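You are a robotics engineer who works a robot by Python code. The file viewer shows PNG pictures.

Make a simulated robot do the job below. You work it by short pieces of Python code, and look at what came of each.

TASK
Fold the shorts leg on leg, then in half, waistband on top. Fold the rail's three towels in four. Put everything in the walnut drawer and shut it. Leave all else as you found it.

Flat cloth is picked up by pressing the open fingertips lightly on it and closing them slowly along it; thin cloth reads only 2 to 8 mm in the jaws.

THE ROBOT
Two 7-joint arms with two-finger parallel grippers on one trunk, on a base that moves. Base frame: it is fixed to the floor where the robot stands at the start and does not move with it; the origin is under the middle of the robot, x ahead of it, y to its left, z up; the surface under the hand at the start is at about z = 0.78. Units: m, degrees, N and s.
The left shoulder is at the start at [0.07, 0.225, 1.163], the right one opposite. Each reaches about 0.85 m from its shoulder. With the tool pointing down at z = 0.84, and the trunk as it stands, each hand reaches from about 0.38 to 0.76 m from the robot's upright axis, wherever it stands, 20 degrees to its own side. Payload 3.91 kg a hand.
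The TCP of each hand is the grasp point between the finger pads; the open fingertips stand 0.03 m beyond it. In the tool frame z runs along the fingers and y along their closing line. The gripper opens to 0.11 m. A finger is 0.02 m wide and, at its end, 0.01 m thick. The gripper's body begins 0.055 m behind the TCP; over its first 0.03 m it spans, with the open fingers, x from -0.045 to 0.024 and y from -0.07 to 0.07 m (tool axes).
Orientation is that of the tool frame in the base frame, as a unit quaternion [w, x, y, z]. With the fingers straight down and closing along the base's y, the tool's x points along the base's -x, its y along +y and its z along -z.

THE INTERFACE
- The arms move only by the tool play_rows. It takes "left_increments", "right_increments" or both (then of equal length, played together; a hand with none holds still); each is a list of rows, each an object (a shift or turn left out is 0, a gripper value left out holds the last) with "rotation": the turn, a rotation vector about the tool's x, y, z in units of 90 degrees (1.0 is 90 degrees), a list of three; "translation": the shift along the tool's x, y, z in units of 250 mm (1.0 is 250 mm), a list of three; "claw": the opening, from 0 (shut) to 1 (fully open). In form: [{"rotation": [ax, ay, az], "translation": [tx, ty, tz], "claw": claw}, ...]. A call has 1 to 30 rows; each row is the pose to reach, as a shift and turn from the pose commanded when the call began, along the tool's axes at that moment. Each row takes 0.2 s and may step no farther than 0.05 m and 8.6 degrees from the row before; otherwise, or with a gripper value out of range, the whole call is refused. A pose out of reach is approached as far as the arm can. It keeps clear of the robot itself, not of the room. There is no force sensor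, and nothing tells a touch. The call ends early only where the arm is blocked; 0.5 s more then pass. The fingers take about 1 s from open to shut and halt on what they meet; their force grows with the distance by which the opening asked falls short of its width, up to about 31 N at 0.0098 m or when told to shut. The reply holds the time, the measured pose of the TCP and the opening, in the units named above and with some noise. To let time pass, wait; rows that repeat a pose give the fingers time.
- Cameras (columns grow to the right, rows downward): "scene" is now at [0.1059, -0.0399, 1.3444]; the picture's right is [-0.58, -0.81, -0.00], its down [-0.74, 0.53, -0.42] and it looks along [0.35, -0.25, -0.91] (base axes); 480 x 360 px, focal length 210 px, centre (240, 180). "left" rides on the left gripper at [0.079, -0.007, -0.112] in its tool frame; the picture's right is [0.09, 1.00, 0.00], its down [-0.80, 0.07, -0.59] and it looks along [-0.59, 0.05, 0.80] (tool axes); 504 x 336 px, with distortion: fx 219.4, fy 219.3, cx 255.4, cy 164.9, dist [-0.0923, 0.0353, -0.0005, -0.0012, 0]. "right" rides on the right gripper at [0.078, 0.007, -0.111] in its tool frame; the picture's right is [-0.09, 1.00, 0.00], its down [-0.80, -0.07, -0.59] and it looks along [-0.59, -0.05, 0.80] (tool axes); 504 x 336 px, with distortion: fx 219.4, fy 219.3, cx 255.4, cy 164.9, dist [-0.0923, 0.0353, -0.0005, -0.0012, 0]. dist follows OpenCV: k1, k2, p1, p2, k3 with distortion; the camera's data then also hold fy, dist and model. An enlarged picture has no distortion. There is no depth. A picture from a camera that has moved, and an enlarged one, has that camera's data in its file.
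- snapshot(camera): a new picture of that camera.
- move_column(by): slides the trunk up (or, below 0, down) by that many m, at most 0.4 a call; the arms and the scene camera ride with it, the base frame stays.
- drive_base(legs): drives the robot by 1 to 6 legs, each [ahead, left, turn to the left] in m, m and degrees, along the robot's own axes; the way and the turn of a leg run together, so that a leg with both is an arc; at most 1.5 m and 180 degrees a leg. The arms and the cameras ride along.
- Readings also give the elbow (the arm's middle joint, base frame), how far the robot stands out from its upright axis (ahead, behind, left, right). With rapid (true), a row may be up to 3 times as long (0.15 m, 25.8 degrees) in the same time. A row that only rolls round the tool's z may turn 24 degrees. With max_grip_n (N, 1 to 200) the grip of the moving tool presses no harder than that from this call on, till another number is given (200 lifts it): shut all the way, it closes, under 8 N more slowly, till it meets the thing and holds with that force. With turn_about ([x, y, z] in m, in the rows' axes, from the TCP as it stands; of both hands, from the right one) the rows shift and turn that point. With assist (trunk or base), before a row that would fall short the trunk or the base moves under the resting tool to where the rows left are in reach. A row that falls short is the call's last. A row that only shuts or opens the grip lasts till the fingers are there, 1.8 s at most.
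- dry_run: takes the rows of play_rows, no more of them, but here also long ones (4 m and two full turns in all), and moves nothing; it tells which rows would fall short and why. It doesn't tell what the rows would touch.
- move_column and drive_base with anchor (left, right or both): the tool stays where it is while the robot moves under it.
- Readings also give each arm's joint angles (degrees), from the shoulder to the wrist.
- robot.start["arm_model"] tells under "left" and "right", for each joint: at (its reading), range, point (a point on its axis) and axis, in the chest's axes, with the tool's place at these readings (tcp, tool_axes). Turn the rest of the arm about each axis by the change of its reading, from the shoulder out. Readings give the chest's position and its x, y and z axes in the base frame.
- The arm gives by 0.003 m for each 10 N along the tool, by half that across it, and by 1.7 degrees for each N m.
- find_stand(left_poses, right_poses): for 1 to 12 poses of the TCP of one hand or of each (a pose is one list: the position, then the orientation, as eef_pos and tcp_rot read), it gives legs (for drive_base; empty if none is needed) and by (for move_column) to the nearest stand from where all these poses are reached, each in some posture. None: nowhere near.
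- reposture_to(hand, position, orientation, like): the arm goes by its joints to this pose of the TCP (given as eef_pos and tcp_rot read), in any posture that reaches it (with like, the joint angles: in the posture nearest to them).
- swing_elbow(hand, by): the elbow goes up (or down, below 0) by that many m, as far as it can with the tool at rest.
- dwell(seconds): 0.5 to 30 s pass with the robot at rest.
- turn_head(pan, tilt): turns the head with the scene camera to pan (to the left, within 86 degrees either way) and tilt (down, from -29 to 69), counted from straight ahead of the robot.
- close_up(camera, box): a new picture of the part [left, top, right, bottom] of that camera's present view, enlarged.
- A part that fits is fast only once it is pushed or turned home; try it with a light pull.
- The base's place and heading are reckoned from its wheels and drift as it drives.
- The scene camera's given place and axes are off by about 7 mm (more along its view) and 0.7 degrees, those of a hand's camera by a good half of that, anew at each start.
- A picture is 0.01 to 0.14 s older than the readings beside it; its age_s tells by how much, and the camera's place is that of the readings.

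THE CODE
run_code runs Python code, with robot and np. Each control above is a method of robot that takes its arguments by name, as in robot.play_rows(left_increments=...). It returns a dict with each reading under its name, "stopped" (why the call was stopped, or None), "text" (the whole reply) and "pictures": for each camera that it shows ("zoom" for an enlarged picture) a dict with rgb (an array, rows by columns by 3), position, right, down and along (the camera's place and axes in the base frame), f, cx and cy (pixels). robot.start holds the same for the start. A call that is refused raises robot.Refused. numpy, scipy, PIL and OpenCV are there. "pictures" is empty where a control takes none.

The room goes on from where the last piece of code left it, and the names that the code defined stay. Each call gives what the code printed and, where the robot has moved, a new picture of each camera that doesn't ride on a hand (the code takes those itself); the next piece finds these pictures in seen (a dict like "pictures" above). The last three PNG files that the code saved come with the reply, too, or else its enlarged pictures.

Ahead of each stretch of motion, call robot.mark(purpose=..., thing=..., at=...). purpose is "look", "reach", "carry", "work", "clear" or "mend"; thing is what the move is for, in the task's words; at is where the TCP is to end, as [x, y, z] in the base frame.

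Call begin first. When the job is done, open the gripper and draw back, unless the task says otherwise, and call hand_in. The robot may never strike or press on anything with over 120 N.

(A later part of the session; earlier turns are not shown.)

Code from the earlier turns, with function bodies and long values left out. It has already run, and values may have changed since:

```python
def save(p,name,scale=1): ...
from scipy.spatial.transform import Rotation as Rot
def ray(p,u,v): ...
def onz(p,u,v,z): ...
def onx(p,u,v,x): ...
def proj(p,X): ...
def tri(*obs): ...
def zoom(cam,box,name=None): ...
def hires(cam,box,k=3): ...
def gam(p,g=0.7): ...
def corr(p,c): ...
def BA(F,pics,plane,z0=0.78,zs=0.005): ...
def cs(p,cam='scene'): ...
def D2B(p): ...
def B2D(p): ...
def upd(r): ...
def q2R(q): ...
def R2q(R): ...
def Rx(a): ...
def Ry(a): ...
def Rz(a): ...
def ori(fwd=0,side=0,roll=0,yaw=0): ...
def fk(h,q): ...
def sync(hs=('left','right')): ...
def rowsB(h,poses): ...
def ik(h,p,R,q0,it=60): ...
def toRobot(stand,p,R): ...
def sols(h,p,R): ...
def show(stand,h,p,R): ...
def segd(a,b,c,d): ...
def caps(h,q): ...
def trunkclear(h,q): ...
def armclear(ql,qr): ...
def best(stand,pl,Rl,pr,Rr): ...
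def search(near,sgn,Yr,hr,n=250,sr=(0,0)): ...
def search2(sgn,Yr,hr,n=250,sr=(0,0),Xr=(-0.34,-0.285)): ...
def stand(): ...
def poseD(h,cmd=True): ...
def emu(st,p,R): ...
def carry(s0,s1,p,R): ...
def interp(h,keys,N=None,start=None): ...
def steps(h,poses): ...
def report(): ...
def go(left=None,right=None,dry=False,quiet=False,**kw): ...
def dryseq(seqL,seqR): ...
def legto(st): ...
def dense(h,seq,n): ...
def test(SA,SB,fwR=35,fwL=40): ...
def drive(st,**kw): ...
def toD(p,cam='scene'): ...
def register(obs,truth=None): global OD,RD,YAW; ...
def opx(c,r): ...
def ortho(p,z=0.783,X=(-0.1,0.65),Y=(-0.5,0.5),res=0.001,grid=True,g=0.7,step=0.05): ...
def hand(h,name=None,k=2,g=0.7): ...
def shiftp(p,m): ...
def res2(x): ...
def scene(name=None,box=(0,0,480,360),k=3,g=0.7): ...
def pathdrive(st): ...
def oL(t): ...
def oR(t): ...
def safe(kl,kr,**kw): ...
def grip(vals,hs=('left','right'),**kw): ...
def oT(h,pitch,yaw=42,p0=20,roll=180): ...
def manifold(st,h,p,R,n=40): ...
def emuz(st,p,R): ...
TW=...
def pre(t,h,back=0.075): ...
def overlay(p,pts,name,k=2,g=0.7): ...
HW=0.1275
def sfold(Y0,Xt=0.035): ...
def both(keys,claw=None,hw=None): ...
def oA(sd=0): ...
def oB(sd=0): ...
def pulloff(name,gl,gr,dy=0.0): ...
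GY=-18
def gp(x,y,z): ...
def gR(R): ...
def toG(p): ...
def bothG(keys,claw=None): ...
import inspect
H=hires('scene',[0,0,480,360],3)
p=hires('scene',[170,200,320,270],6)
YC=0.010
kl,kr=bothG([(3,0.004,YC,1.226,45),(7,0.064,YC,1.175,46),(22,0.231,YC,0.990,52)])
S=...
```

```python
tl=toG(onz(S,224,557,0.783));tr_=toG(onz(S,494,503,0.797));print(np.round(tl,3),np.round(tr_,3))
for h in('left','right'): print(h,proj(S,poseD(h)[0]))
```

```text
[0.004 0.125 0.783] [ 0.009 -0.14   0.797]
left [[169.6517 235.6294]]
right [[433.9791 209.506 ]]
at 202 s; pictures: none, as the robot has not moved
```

```python
def keysG(keys):
    # row, xl, yc, z, pitch, dxr, dzr
    return ([(t,gp(x,y+HW,z),gR(oT('left',a_)),None) for t,x,y,z,a_,dx,dz in keys],[(t,gp(x+dx,y-HW,z+dz),gR(oT('right',a_)),None) for t,x,y,z,a_,dx,dz in keys])
robot.mark(purpose='work',thing='orange towel (fold in half)',at=[float(x) for x in D2B(gp(0.012,0.12,0.82))])
kl,kr=keysG([(6,0.152,0.003,0.932,58,0.0,0.006),(13,0.066,-0.004,0.866,63,0.003,0.012),(19,0.013,-0.0075,0.819,65,0.005,0.015)])
if safe(kl,kr):
    S=scene('s0.png',box=[150,120,350,280],k=5)
    L_=hand('left','s1.png');R_=hand('right','s2.png')
```

```text
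{'left': (0.019, 1.0), 'right': (0.018, 1.0)} 19
every row is in reach
t 206.4 stand [ -0.31    0.35  -41.591] chest z 1.1612 stopped None
  left at [0.1076 0.252  0.8186] off mm [ 0.2 -0.1 -0.4] deg 0.1 open 0.003 q [97.2, 84.6, -128.2, 125.8, -30.6, 4.6, -50.0] elbow [0.12 0.66 1.16]
  right at [0.0342 0.0068 0.8333] off mm [ 0.8 -1.2 -0.7] deg 0.5 open 0.0027 q [90.1, 30.2, -111.4, 83.9, -46.1, 35.3, -68.9] elbow [-0.3  -0.14  1.15]
at 206 s; pictures: scene, s0.png, s1.png, s2.png
```

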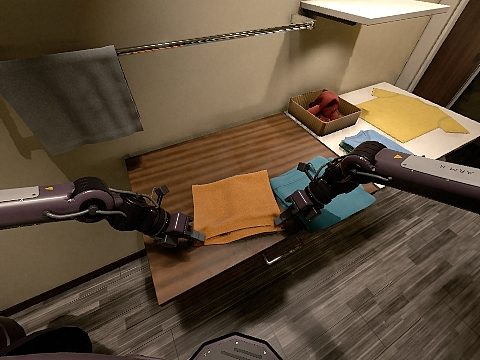

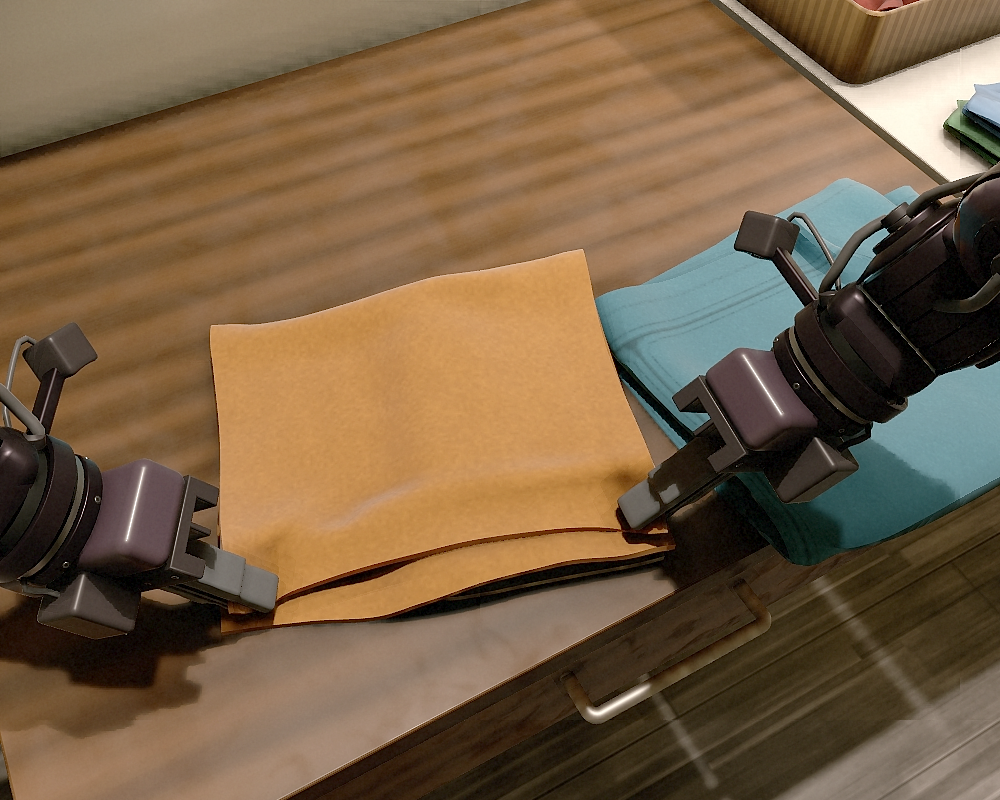

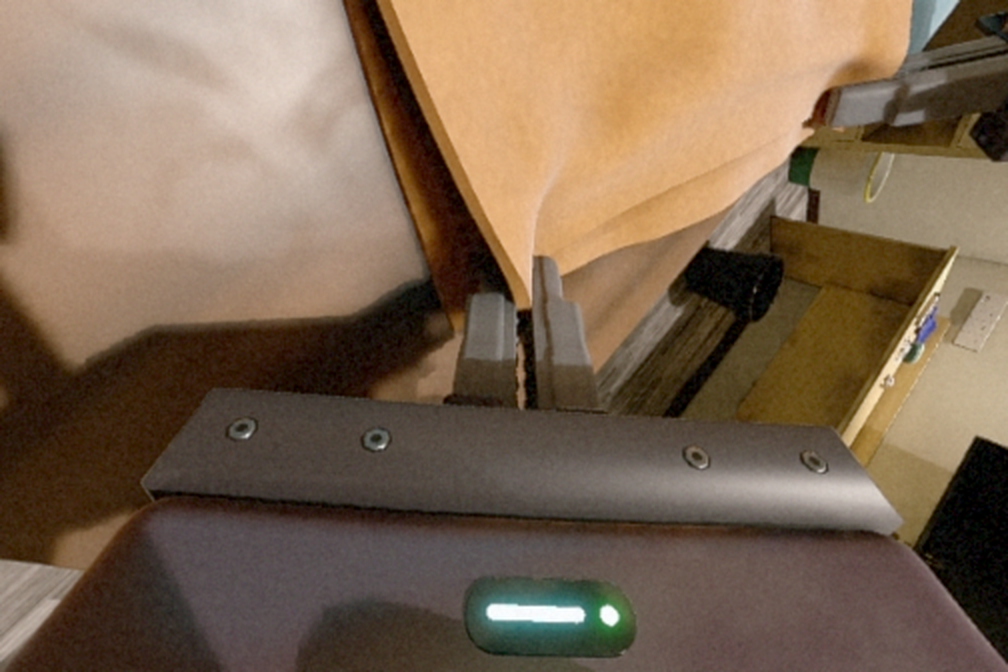

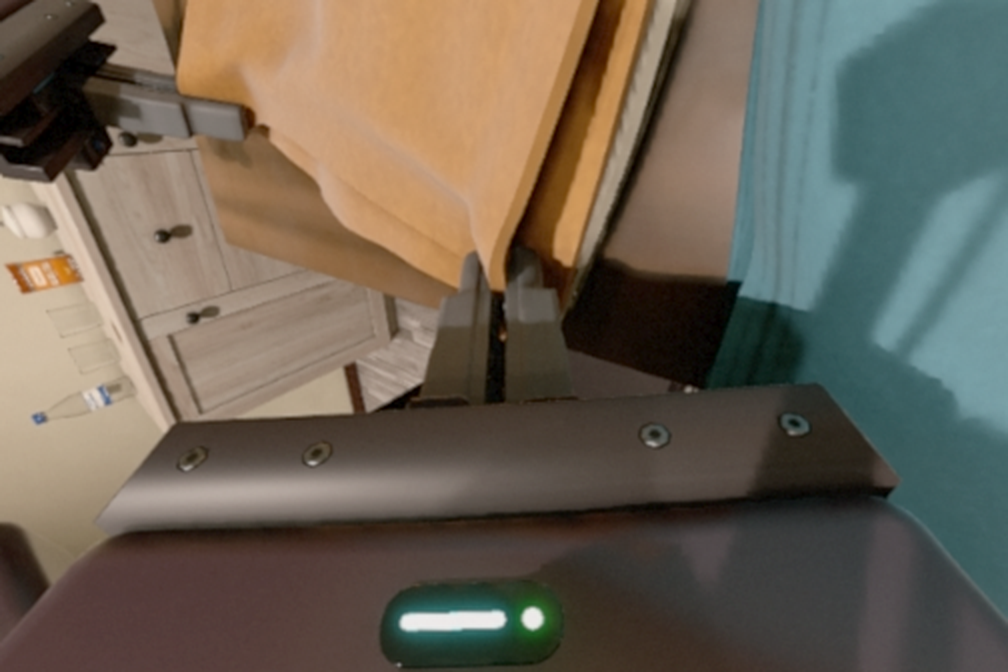

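```python
for nm,(c,r,z) in dict(tl=(221,632,.783),tr=(675,548,.797),tm=(450,598,.803),hm=(450,545,.815),hl=(232,612,.815),hr=(668,532,.825),fl=(211,325,.79),fr=(583,250,.805),fm=(430,278,.81)).items():
    print(nm,np.round(toG(onz(S,c,r,z)),3))
```

```text
tl [0.001 0.126 0.783]
tr [ 0.002 -0.14   0.797]
tm [-0.01  -0.004  0.803]
hm [ 0.016 -0.008  0.815]
hl [-0.004  0.116  0.815]
hr [-0.002 -0.13   0.825]
fl [0.228 0.127 0.79 ]
fr [ 0.242 -0.145  0.805]
fm [ 0.228 -0.03   0.81 ]
at 206 s; pictures: none, as the robot has not moved
```

```python
def relkeys():
    out={}
    for h in('left','right'):
        p,R=poseD(h);u=-R[:,2].copy();u[2]=0;u/=np.linalg.norm(u)
        out[h]=[(4,p+[0,0,0.008]+Rz(GY)@np.array([-0.003,0,0]),None,0.28),(8,p+u*0.035+[0,0,0.047],None,0.45)]
    return out
rk=relkeys()
for h in rk: print(h,[np.round(toG(k_[1]),3) for k_ in rk[h]], np.degrees(Rot.from_matrix(poseD(h)[1].T@gR(oB(-4) if h=='left' else oA(-4))).magnitude()))
kl=rk['left']+[(20,gp(0.202,0.107,0.865),gR(oB(-4)),0.455)]
kr=rk['right']+[(20,gp(0.015,0.107,0.865),gR(oA(-4)),0.455)]
go(kl,kr,dry=True);
```

```text
left [array([0.01 , 0.12 , 0.827]), array([0.014, 0.155, 0.866])] 39.79849993548872
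right [array([ 0.015, -0.135,  0.842]), array([ 0.019, -0.17 ,  0.881])] 59.56884521726389
{'left': (0.022, 3.3), 'right': (0.033, 5.0)} 20
every row is in reach
at 206 s; pictures: scene
```

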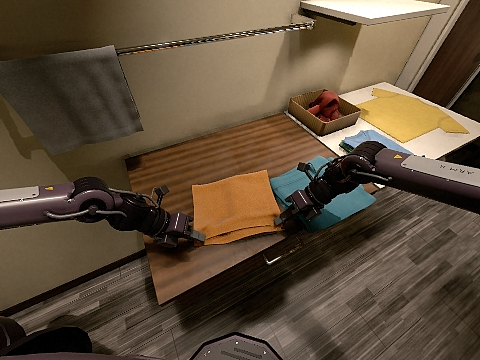

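```python
robot.mark(purpose='clear',thing='orange towel',at=[float(x) for x in D2B(rk['left'][1][1])])
go(rk['left'],rk['right'],quiet=True)
robot.mark(purpose='reach',thing='orange towel (left edge)',at=[float(x) for x in D2B(gp(0.202,0.107,0.812))])
go([(11,gp(0.202,0.107,0.86),gR(oB(-4)),0.455)],[(11,gp(0.015,0.107,0.86),gR(oA(-4)),0.455)])
S=scene('s0.png',box=[150,120,350,280],k=5)
L_=hand('left','s1.png');R_=hand('right','s2.png')
```

```text
t 211.8 stand [ -0.31    0.35  -41.591] chest z 1.1622 stopped None
  left at [0.2838 0.1814 0.8591] off mm [ 0.6  0.1 -0.9] deg 0.3 open 0.0495 q [101.5, 48.7, -114.5, 95.3, -64.6, -7.0, -19.9] elbow [0.19 0.49 1.2 ]
  right at [0.106  0.2383 0.8588] off mm [ 0.6 -0.8 -1.2] deg 0.3 open 0.05 q [89.7, -20.0, -107.7, 93.3, -76.4, -46.8, -0.2] elbow [-0.12  0.04  1.16]
at 212 s; pictures: scene, s0.png, s1.png, s2.png
```

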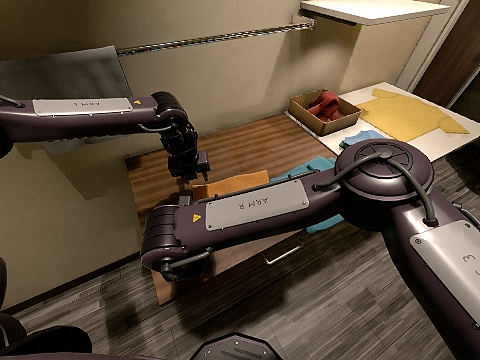

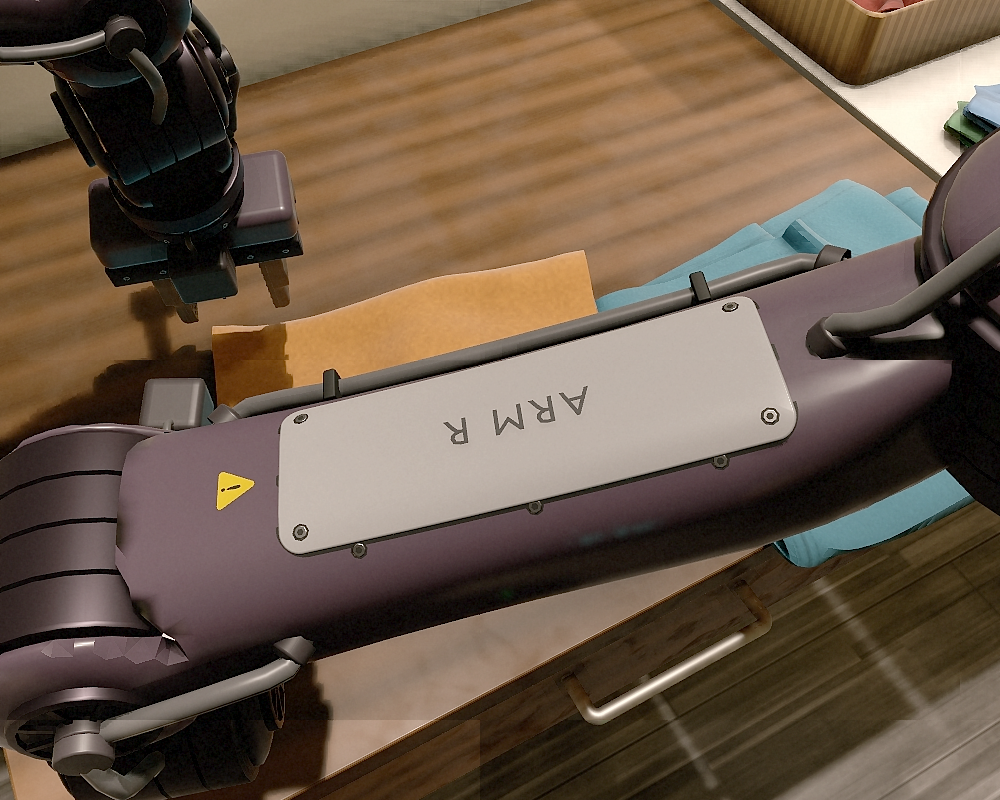

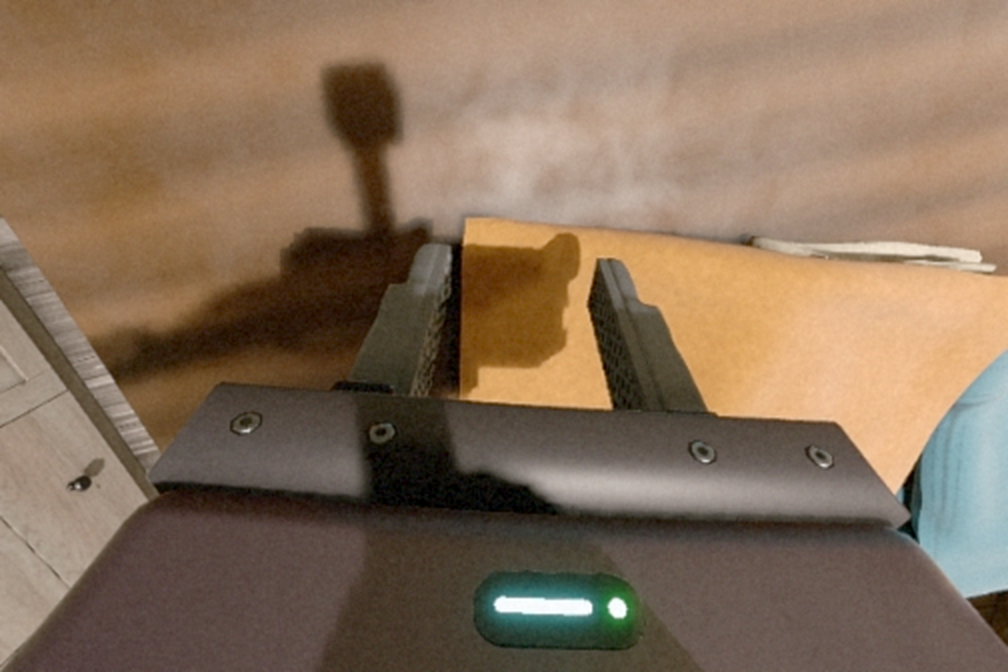

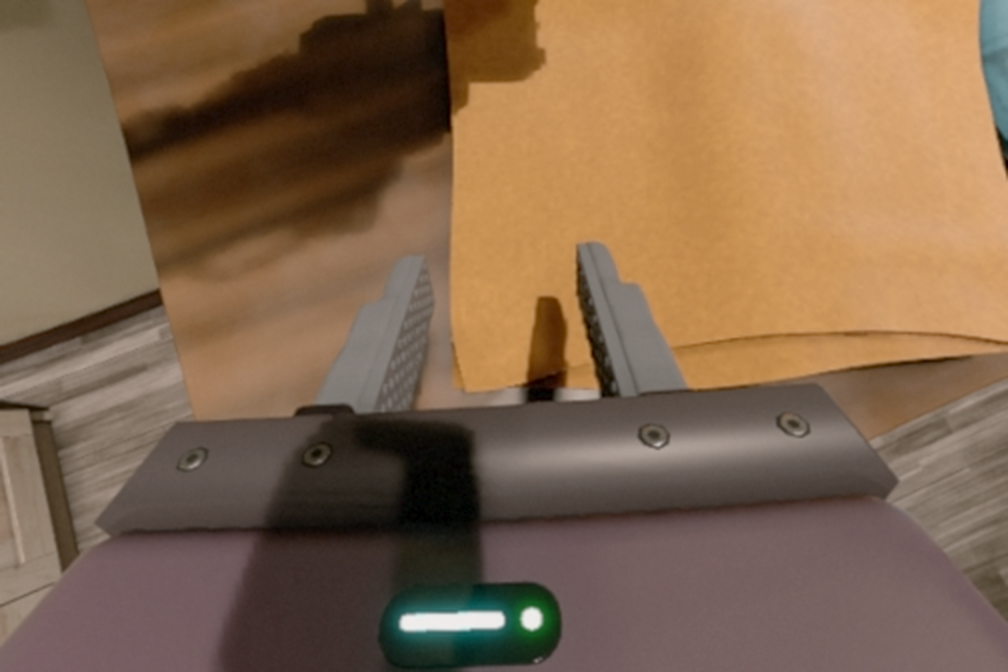

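```python
for nm,(P_,c,r,z) in dict(far=(L_,466,218,.788),e1=(L_,462,390,.787),farm=(L_,750,240,.8),wfar=(L_,755,238,.795),wfar2=(L_,995,268,.785),re=(L_,905,480,.805),e2=(R_,453,150,.787),hemL=(R_,455,345,.787),tailL=(R_,465,391,.783),hem=(R_,900,331,.805),tail=(R_,900,363,.80),re2=(R_,990,90,.803)).items():
    print(nm,np.round(toG(onz(P_,c/2,r/2,z)),3))
```

```text
far [0.224 0.127 0.788]
e1 [0.138 0.124 0.787]
farm [ 0.227 -0.     0.8  ]
wfar [ 0.228 -0.006  0.795]
wfar2 [ 0.223 -0.162  0.785]
re [ 0.094 -0.148  0.805]
e2 [0.12  0.125 0.787]
hemL [0.02  0.128 0.787]
tailL [-0.001  0.125  0.783]
hem [ 0.011 -0.076  0.805]
tail [-0.003 -0.078  0.8  ]
re2 [ 0.133 -0.152  0.803]
at 212 s; pictures: none, as the robot has not moved
```

```python
xa,xb=0.021,0.197
def AB(keys):
    # row,y,zA,zB,side,claw
    return ([(t,gp(xb,y,zb),gR(oB(sd)),c) for t,y,za,zb,sd,c in keys],[(t,gp(xa,y,za),gR(oA(sd)),c) for t,y,za,zb,sd,c in keys])
go(*AB([(4,0.107,0.8085,0.812,-4,0.455)]),quiet=True)
go(*AB([(4,0.091,0.8085,0.812,-4,0.0)]))
L_=hand('left','s1.png');R_=hand('right','s2.png')
```

```text
t 215.2 stand [ -0.31    0.349 -41.591] chest z 1.1618 stopped None
  left at [0.2736 0.1657 0.8164] off mm [ 0.1 -2.   4.4] deg 0.6 open 0.01 q [95.8, 44.9, -115.3, 91.9, -59.5, -9.7, -19.5] elbow [0.19 0.47 1.18]
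  right at [0.1062 0.2214 0.8129] off mm [ 0.1 -0.7  4.4] deg 1.0 open 0.0097 q [78.4, -13.8, -108.7, 90.7, -67.9, -57.5, -14.2] elbow [-0.14  0.02  1.1 ]
at 215 s; pictures: scene, s1.png, s2.png
```

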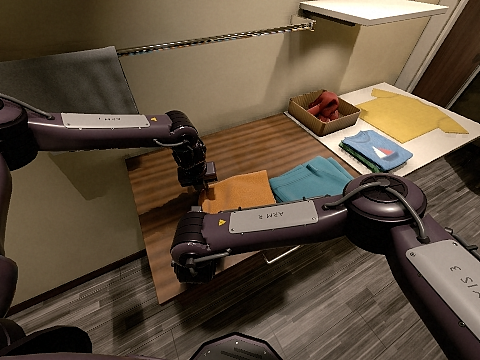

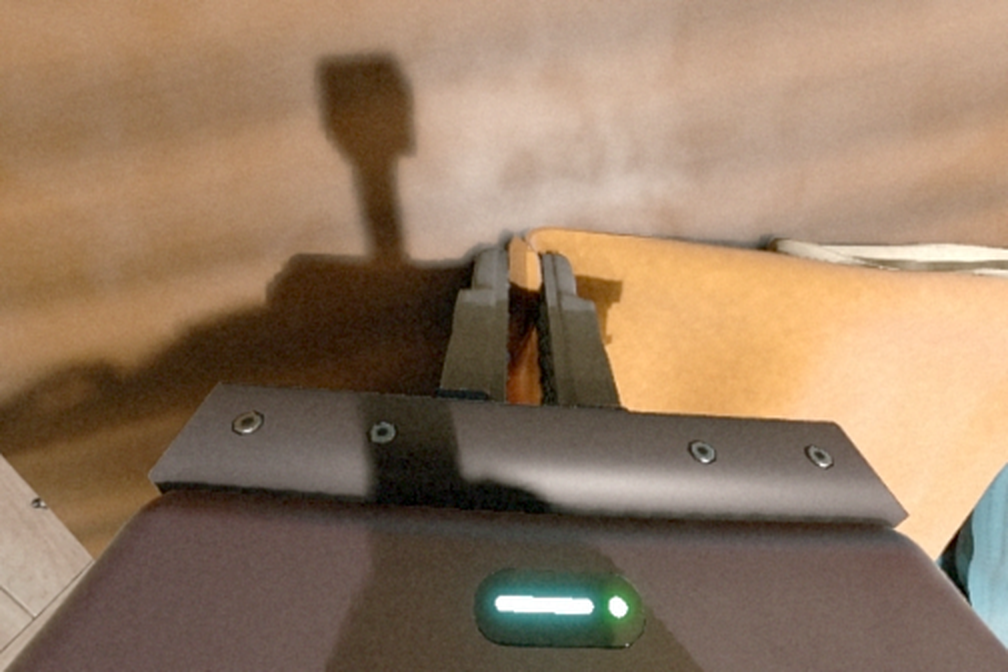

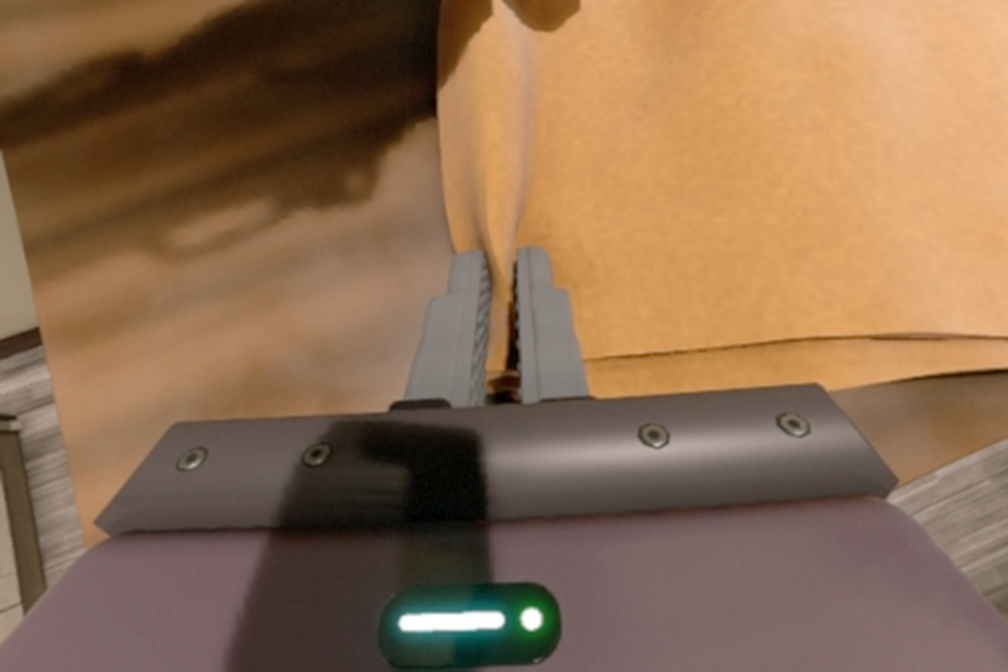

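```python
robot.mark(purpose='work',thing='orange towel (fold in four)',at=[float(x) for x in D2B(gp(xb,-0.102,0.84))])
kl,kr=AB([(3,0.078,0.853,0.856,-4,None),(9,-0.011,0.911,0.914,-4,None),(13,-0.072,0.885,0.888,-4,None),(17,-0.102,0.840,0.843,-4,None)])
if safe(kl,kr):
    S=scene('s0.png',box=[150,120,350,280],k=5)
    L_=hand('left','s1.png');R_=hand('right','s2.png')
```

```text
{'left': (0.02, 0.0), 'right': (0.02, 0.0)} 17
every row is in reach
t 219.0 stand [ -0.31    0.35  -41.591] chest z 1.1614 stopped None
  left at [ 0.2141 -0.0162  0.8447] off mm [ 0.3 -0.4  1.7] deg 0.4 open 0.0077 q [93.9, 10.0, -110.8, 61.6, -66.7, -1.2, -12.4] elbow [0.13 0.3  1.18]
  right at [0.0468 0.0376 0.8409] off mm [ 0.4 -0.9  0.9] deg 0.7 open 0.0085 q [94.7, 22.4, -119.5, 115.9, -41.4, -49.9, -35.8] elbow [-0.26 -0.13  1.18]
at 219 s; pictures: scene, s0.png, s1.png, s2.png
```

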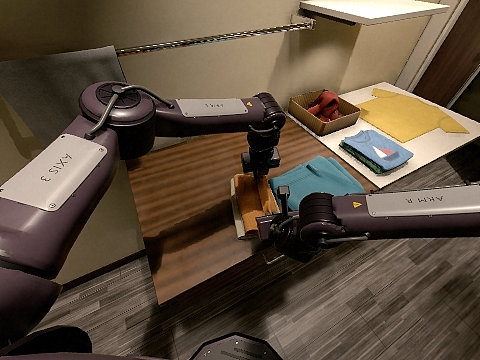

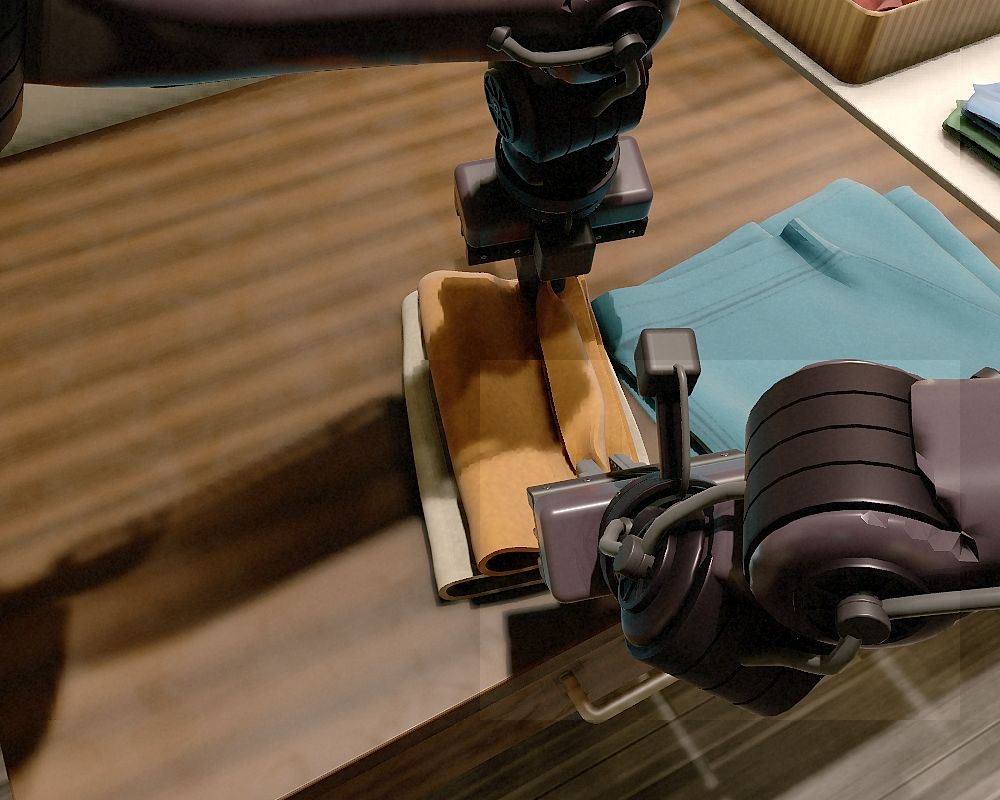

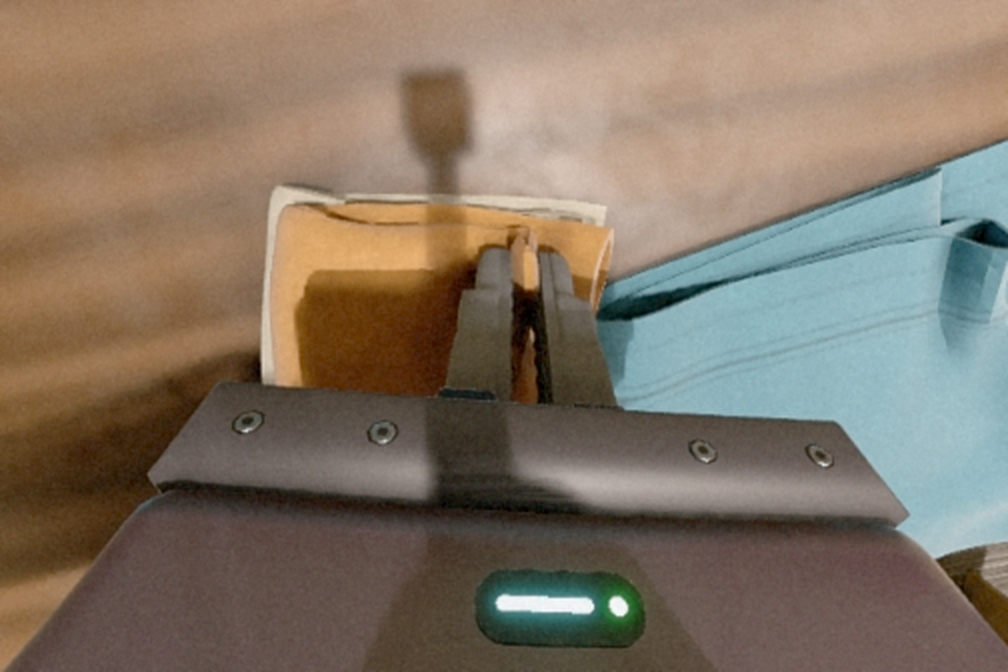

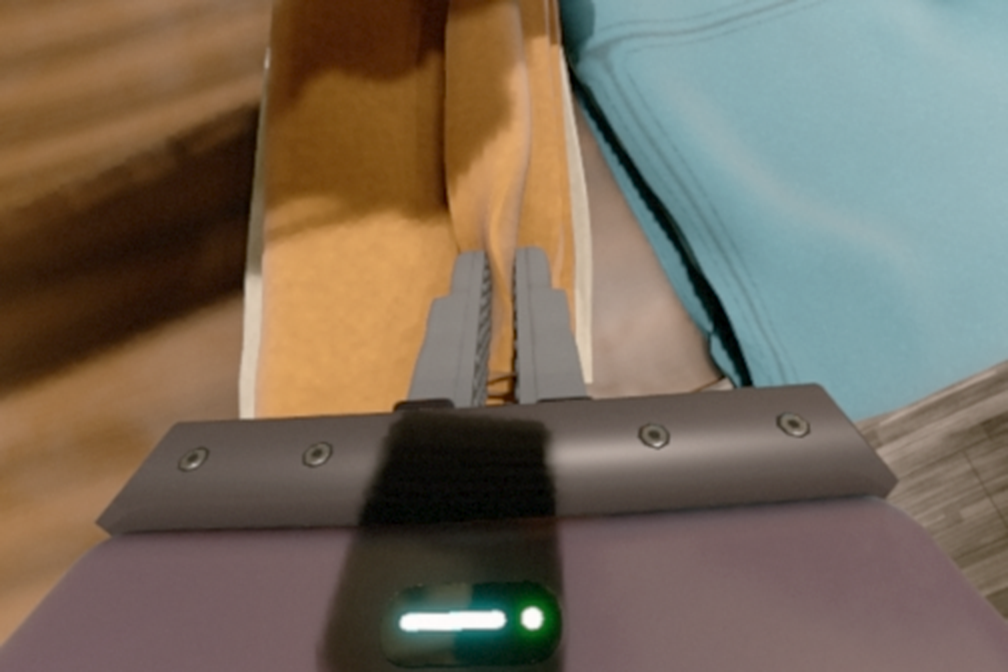

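```python
for nm,(P_,c,r,z) in dict(ofr=(L_,612,232,.803),wfr=(L_,605,207,.792),ofl=(L_,282,215,.815),wfl=(L_,272,190,.795),or1=(R_,575,290,.80),wr1=(R_,592,370,.792),ol=(R_,262,350,.815),wl=(R_,242,370,.795)).items():
    print(nm,np.round(toG(onz(P_,c/2,r/2,z)),3))
```

```text
ofr [ 0.222 -0.139  0.803]
wfr [ 0.23  -0.138  0.792]
ofl [ 0.221 -0.021  0.815]
wfl [ 0.227 -0.009  0.795]
or1 [ 0.042 -0.133  0.8  ]
wr1 [ 0.01  -0.139  0.792]
ol [ 0.022 -0.014  0.815]
wl [0.018 0.005 0.795]
at 219 s; pictures: none, as the robot has not moved
```

```python
go(*AB([(2,-0.091,0.841,0.844,-4,None)]),quiet=True)
robot.mark(purpose='clear',thing='orange towel',at=[float(x) for x in D2B(gp(xb,-0.12,0.92))])
go(*AB([(3,-0.091,0.843,0.846,-4,0.4),(7,-0.117,0.856,0.859,-4,0.62),(11,-0.122,0.915,0.918,-4,0.62)]))
S=scene('s0.png',box=[150,120,350,280],k=5)
L_=hand('left','s1.png');R_=hand('right','s2.png')
```

```text
t 233.4 stand [ -0.31    0.35  -41.591] chest z 1.162 stopped None
  left at [ 0.2089 -0.0353  0.917 ] off mm [ 1.2 -0.4 -1. ] deg 0.3 open 0.0685 q [101.7, 7.0, -110.3, 60.0, -71.9, 5.2, -11.4] elbow [0.12 0.29 1.22]
  right at [0.0411 0.0186 0.9142] off mm [ 0.8 -0.9 -0.8] deg 0.3 open 0.0685 q [102.4, 28.3, -111.6, 122.0, -54.1, -41.6, -29.7] elbow [-0.29 -0.14  1.21]
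at 233 s; pictures: scene, s0.png, s1.png, s2.png
```

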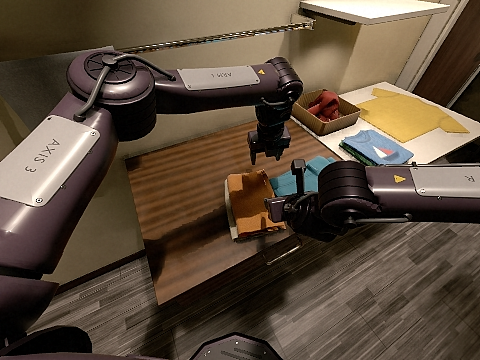

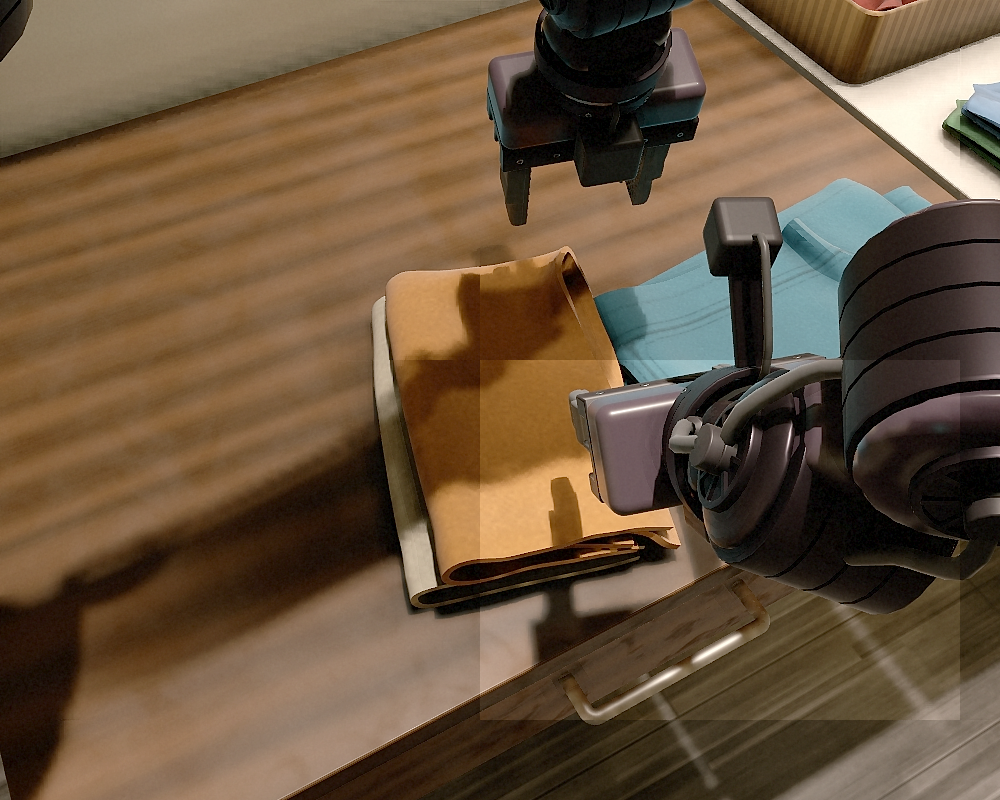

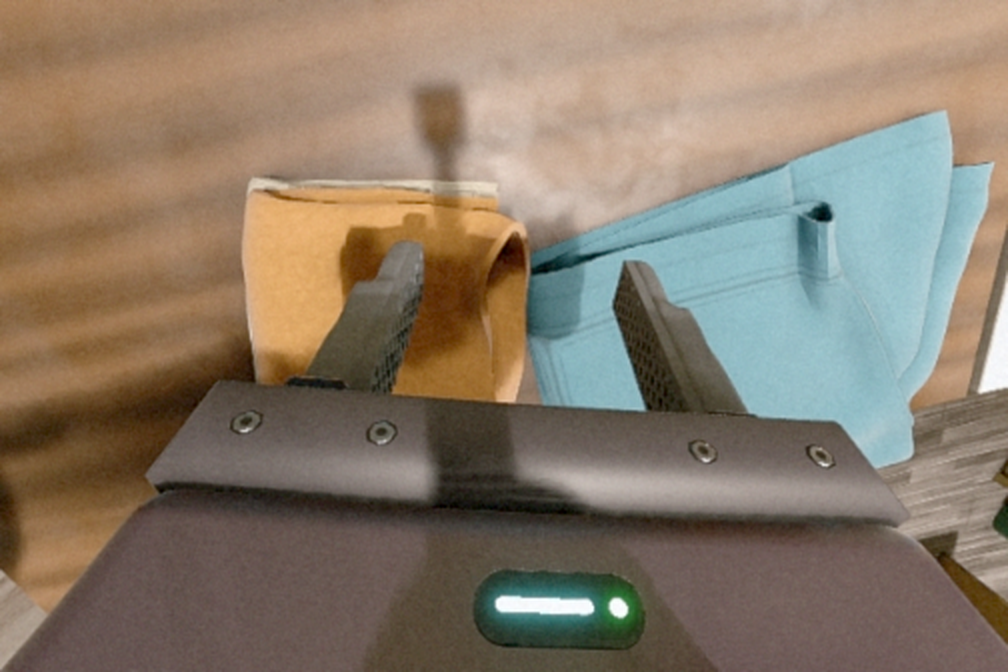

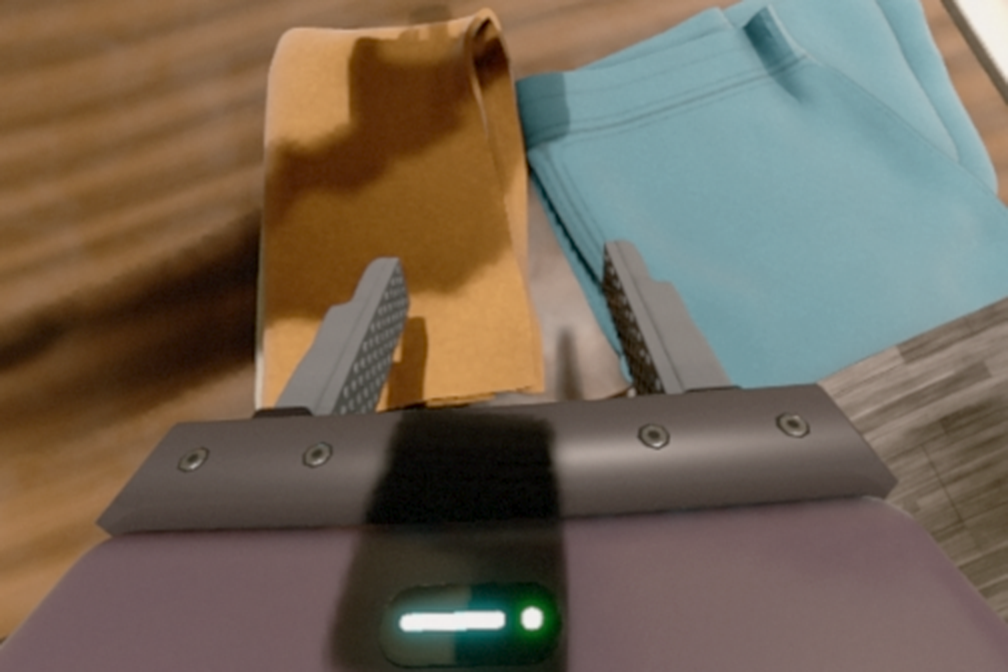

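```python
z1=robot.close_up(camera='left',box=[200,70,320,150])['pictures']['zoom'];save(gam(z1,0.7),'s0.png',2)
z2=robot.close_up(camera='right',box=[190,0,310,80])['pictures']['zoom'];save(gam(z2,0.7),'s1.png',2)
z3=robot.close_up(camera='scene',box=[235,155,295,200])['pictures']['zoom'];save(gam(z3,0.6),'s2.png',2)
print(tri((L_,520/2,225/2),(R_,488/2,10/2),(S,567,247)))
X_,_=tri((L_,520/2,225/2),(R_,488/2,10/2),(S,567,247));print(toG(X_))
for nm,(P_,c,r,z) in dict(ofr=(L_,497,200,.803),wfr=(L_,497,185,.792),ofl=(L_,255,200,.815),wfl=(L_,250,182,.795),or1=(R_,543,388,.80),ol=(R_,268,350,.815),wl=(R_,256,370,.795)).items():
    print(nm,np.round(toG(onz(P_,c/2,r/2,z)),3))
for nm,(c,r,z) in dict(wl=(412,602,.79),ol=(443,577,.812),wr=(640,560,.786),obr=(643,545,.80),otr=(680,545,.805),otr2=(672,528,.81)).items():
    print(nm,np.round(toG(onz(S,c,r,z)),3))
```

```text
(array([ 0.2258, -0.0451,  0.8367]), [0.0012, 0.0009, 0.0004])
[ 0.2174 -0.1261  0.8367]
ofr [ 0.225 -0.118  0.803]
wfr [ 0.232 -0.118  0.792]
ofl [0.218 0.001 0.815]
wfl [0.224 0.012 0.795]
or1 [ 0.005 -0.144  0.8  ]
ol [0.033 0.004 0.815]
wl [0.024 0.022 0.795]
wl [-0.002  0.016  0.79 ]
ol [-0.001 -0.002  0.812]
wr [ 0.004 -0.122  0.786]
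obr [ 0.006 -0.122  0.8  ]
otr [-0.    -0.142  0.805]
otr2 [ 0.008 -0.139  0.81 ]
at 233 s; pictures: s0.png, s1.png, s2.png
```

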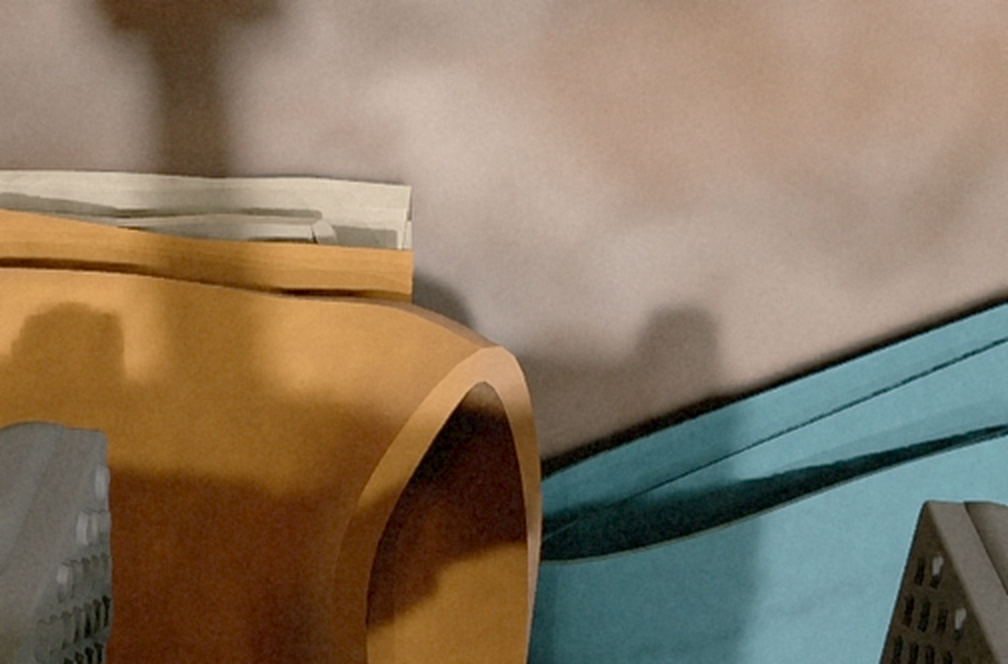

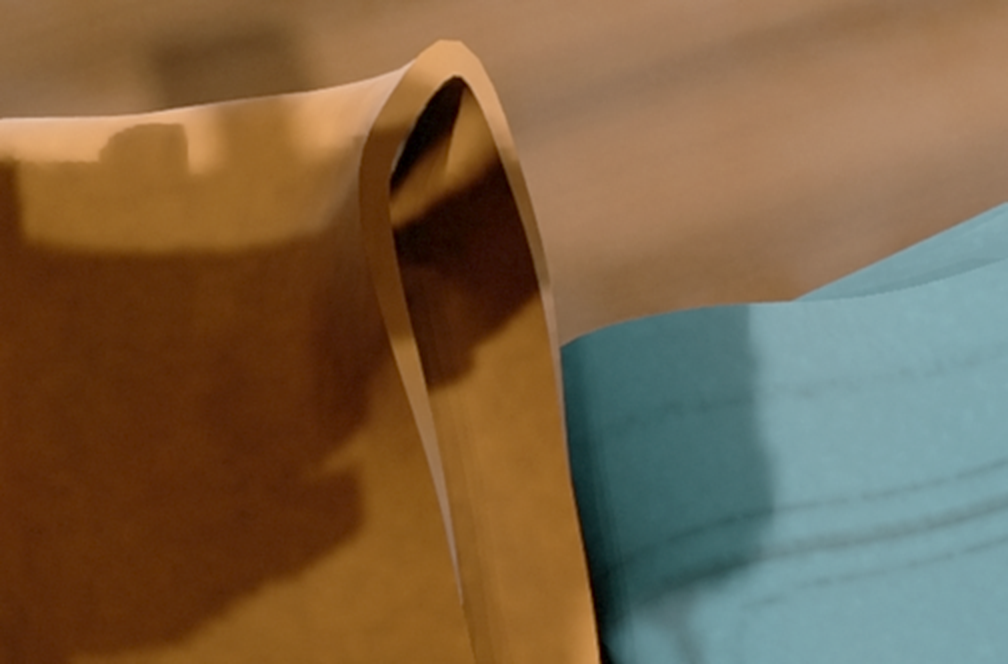

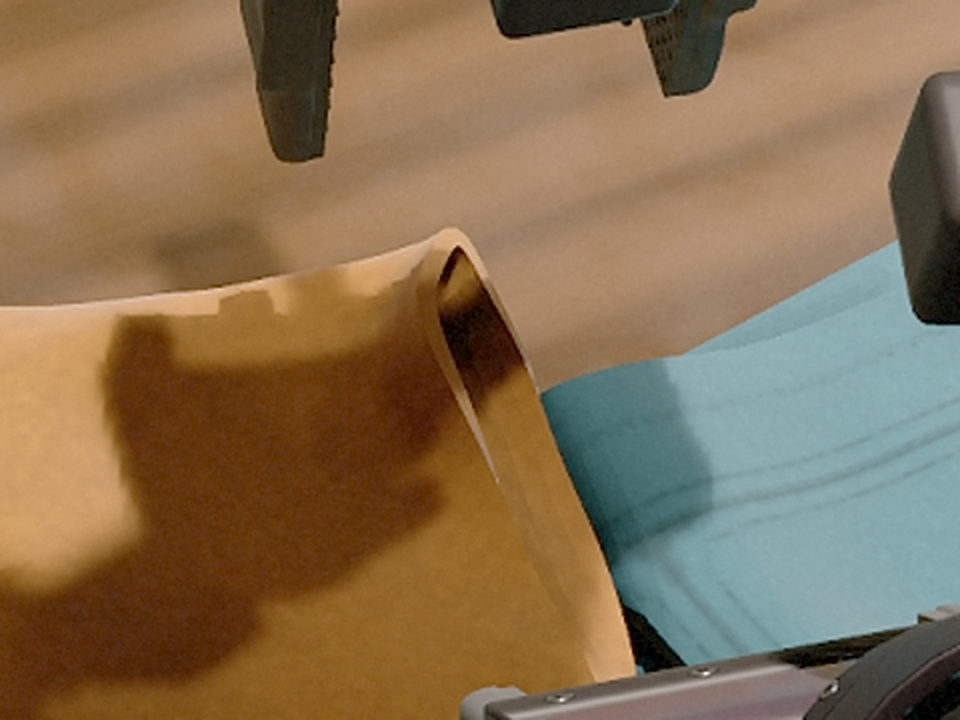

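```python
stG=(-0.305,0.403,0)
E={h:emu(stG,pre('grey',h,0.10),oT(h,0)) for h in('left','right')}
for h in E: print(h,np.round(E[h][0],3),np.round(pre('grey',h,0.10),3),np.degrees(Rot.from_matrix(poseD(h)[1].T@E[h][1]).magnitude()))
go([(14,E['left'][0],E['left'][1],0.45)],[(14,E['right'][0],E['right'][1],0.45)],dry=True);
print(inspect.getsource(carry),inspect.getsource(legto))
```

```text
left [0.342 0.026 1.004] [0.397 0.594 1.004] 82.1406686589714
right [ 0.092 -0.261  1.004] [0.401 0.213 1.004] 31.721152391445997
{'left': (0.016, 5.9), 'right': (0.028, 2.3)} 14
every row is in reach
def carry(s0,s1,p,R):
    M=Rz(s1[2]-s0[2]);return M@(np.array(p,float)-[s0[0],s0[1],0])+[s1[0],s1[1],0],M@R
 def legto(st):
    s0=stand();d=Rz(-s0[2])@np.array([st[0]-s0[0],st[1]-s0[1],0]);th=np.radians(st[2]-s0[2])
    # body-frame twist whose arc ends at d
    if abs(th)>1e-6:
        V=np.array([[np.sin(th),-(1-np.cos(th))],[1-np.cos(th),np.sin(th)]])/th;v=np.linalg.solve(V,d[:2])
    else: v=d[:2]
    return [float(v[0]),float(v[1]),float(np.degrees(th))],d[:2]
at 233 s; pictures: scene
```

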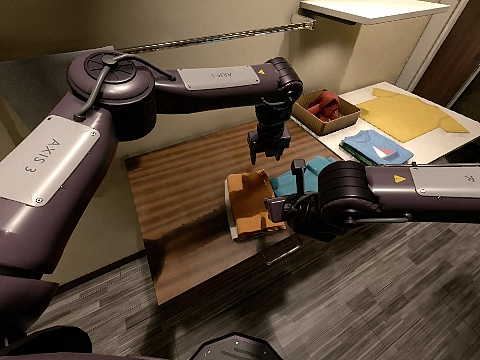

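```python
robot.mark(purpose='reach',thing='grey towel',at=[float(x) for x in D2B(np.array(TW['grey'][0])+[0,0,0.02])])
go([(14,E['left'][0],E['left'][1],0.45)],[(14,E['right'][0],E['right'][1],0.45)],quiet=True)
drive(stG)
H=hires('scene',[0,0,480,360],3);S=toD(H);save(gam(H,0.7),'s0.png')
L_=hand('left','s1.png');R_=hand('right','s2.png')
```

```text
t 240.2 stand [-0.307  0.403  0.209] chest z 1.1622 stopped None
  left at [0.3965 0.598  1.0037] off mm [0. 0. 0.] deg 0.0 open 0.0495 q [102.1, 53.7, -121.2, 85.8, 2.3, 12.4, -85.4] elbow [-0.05  0.86  1.19]
  right at [0.402  0.2149 1.0035] off mm [0. 0. 0.] deg 0.0 open 0.0495 q [100.8, 53.1, -119.3, 84.7, 1.3, 12.6, -86.0] elbow [-0.04 -0.05  1.19]
at 241 s; pictures: scene, s0.png, s1.png, s2.png
```

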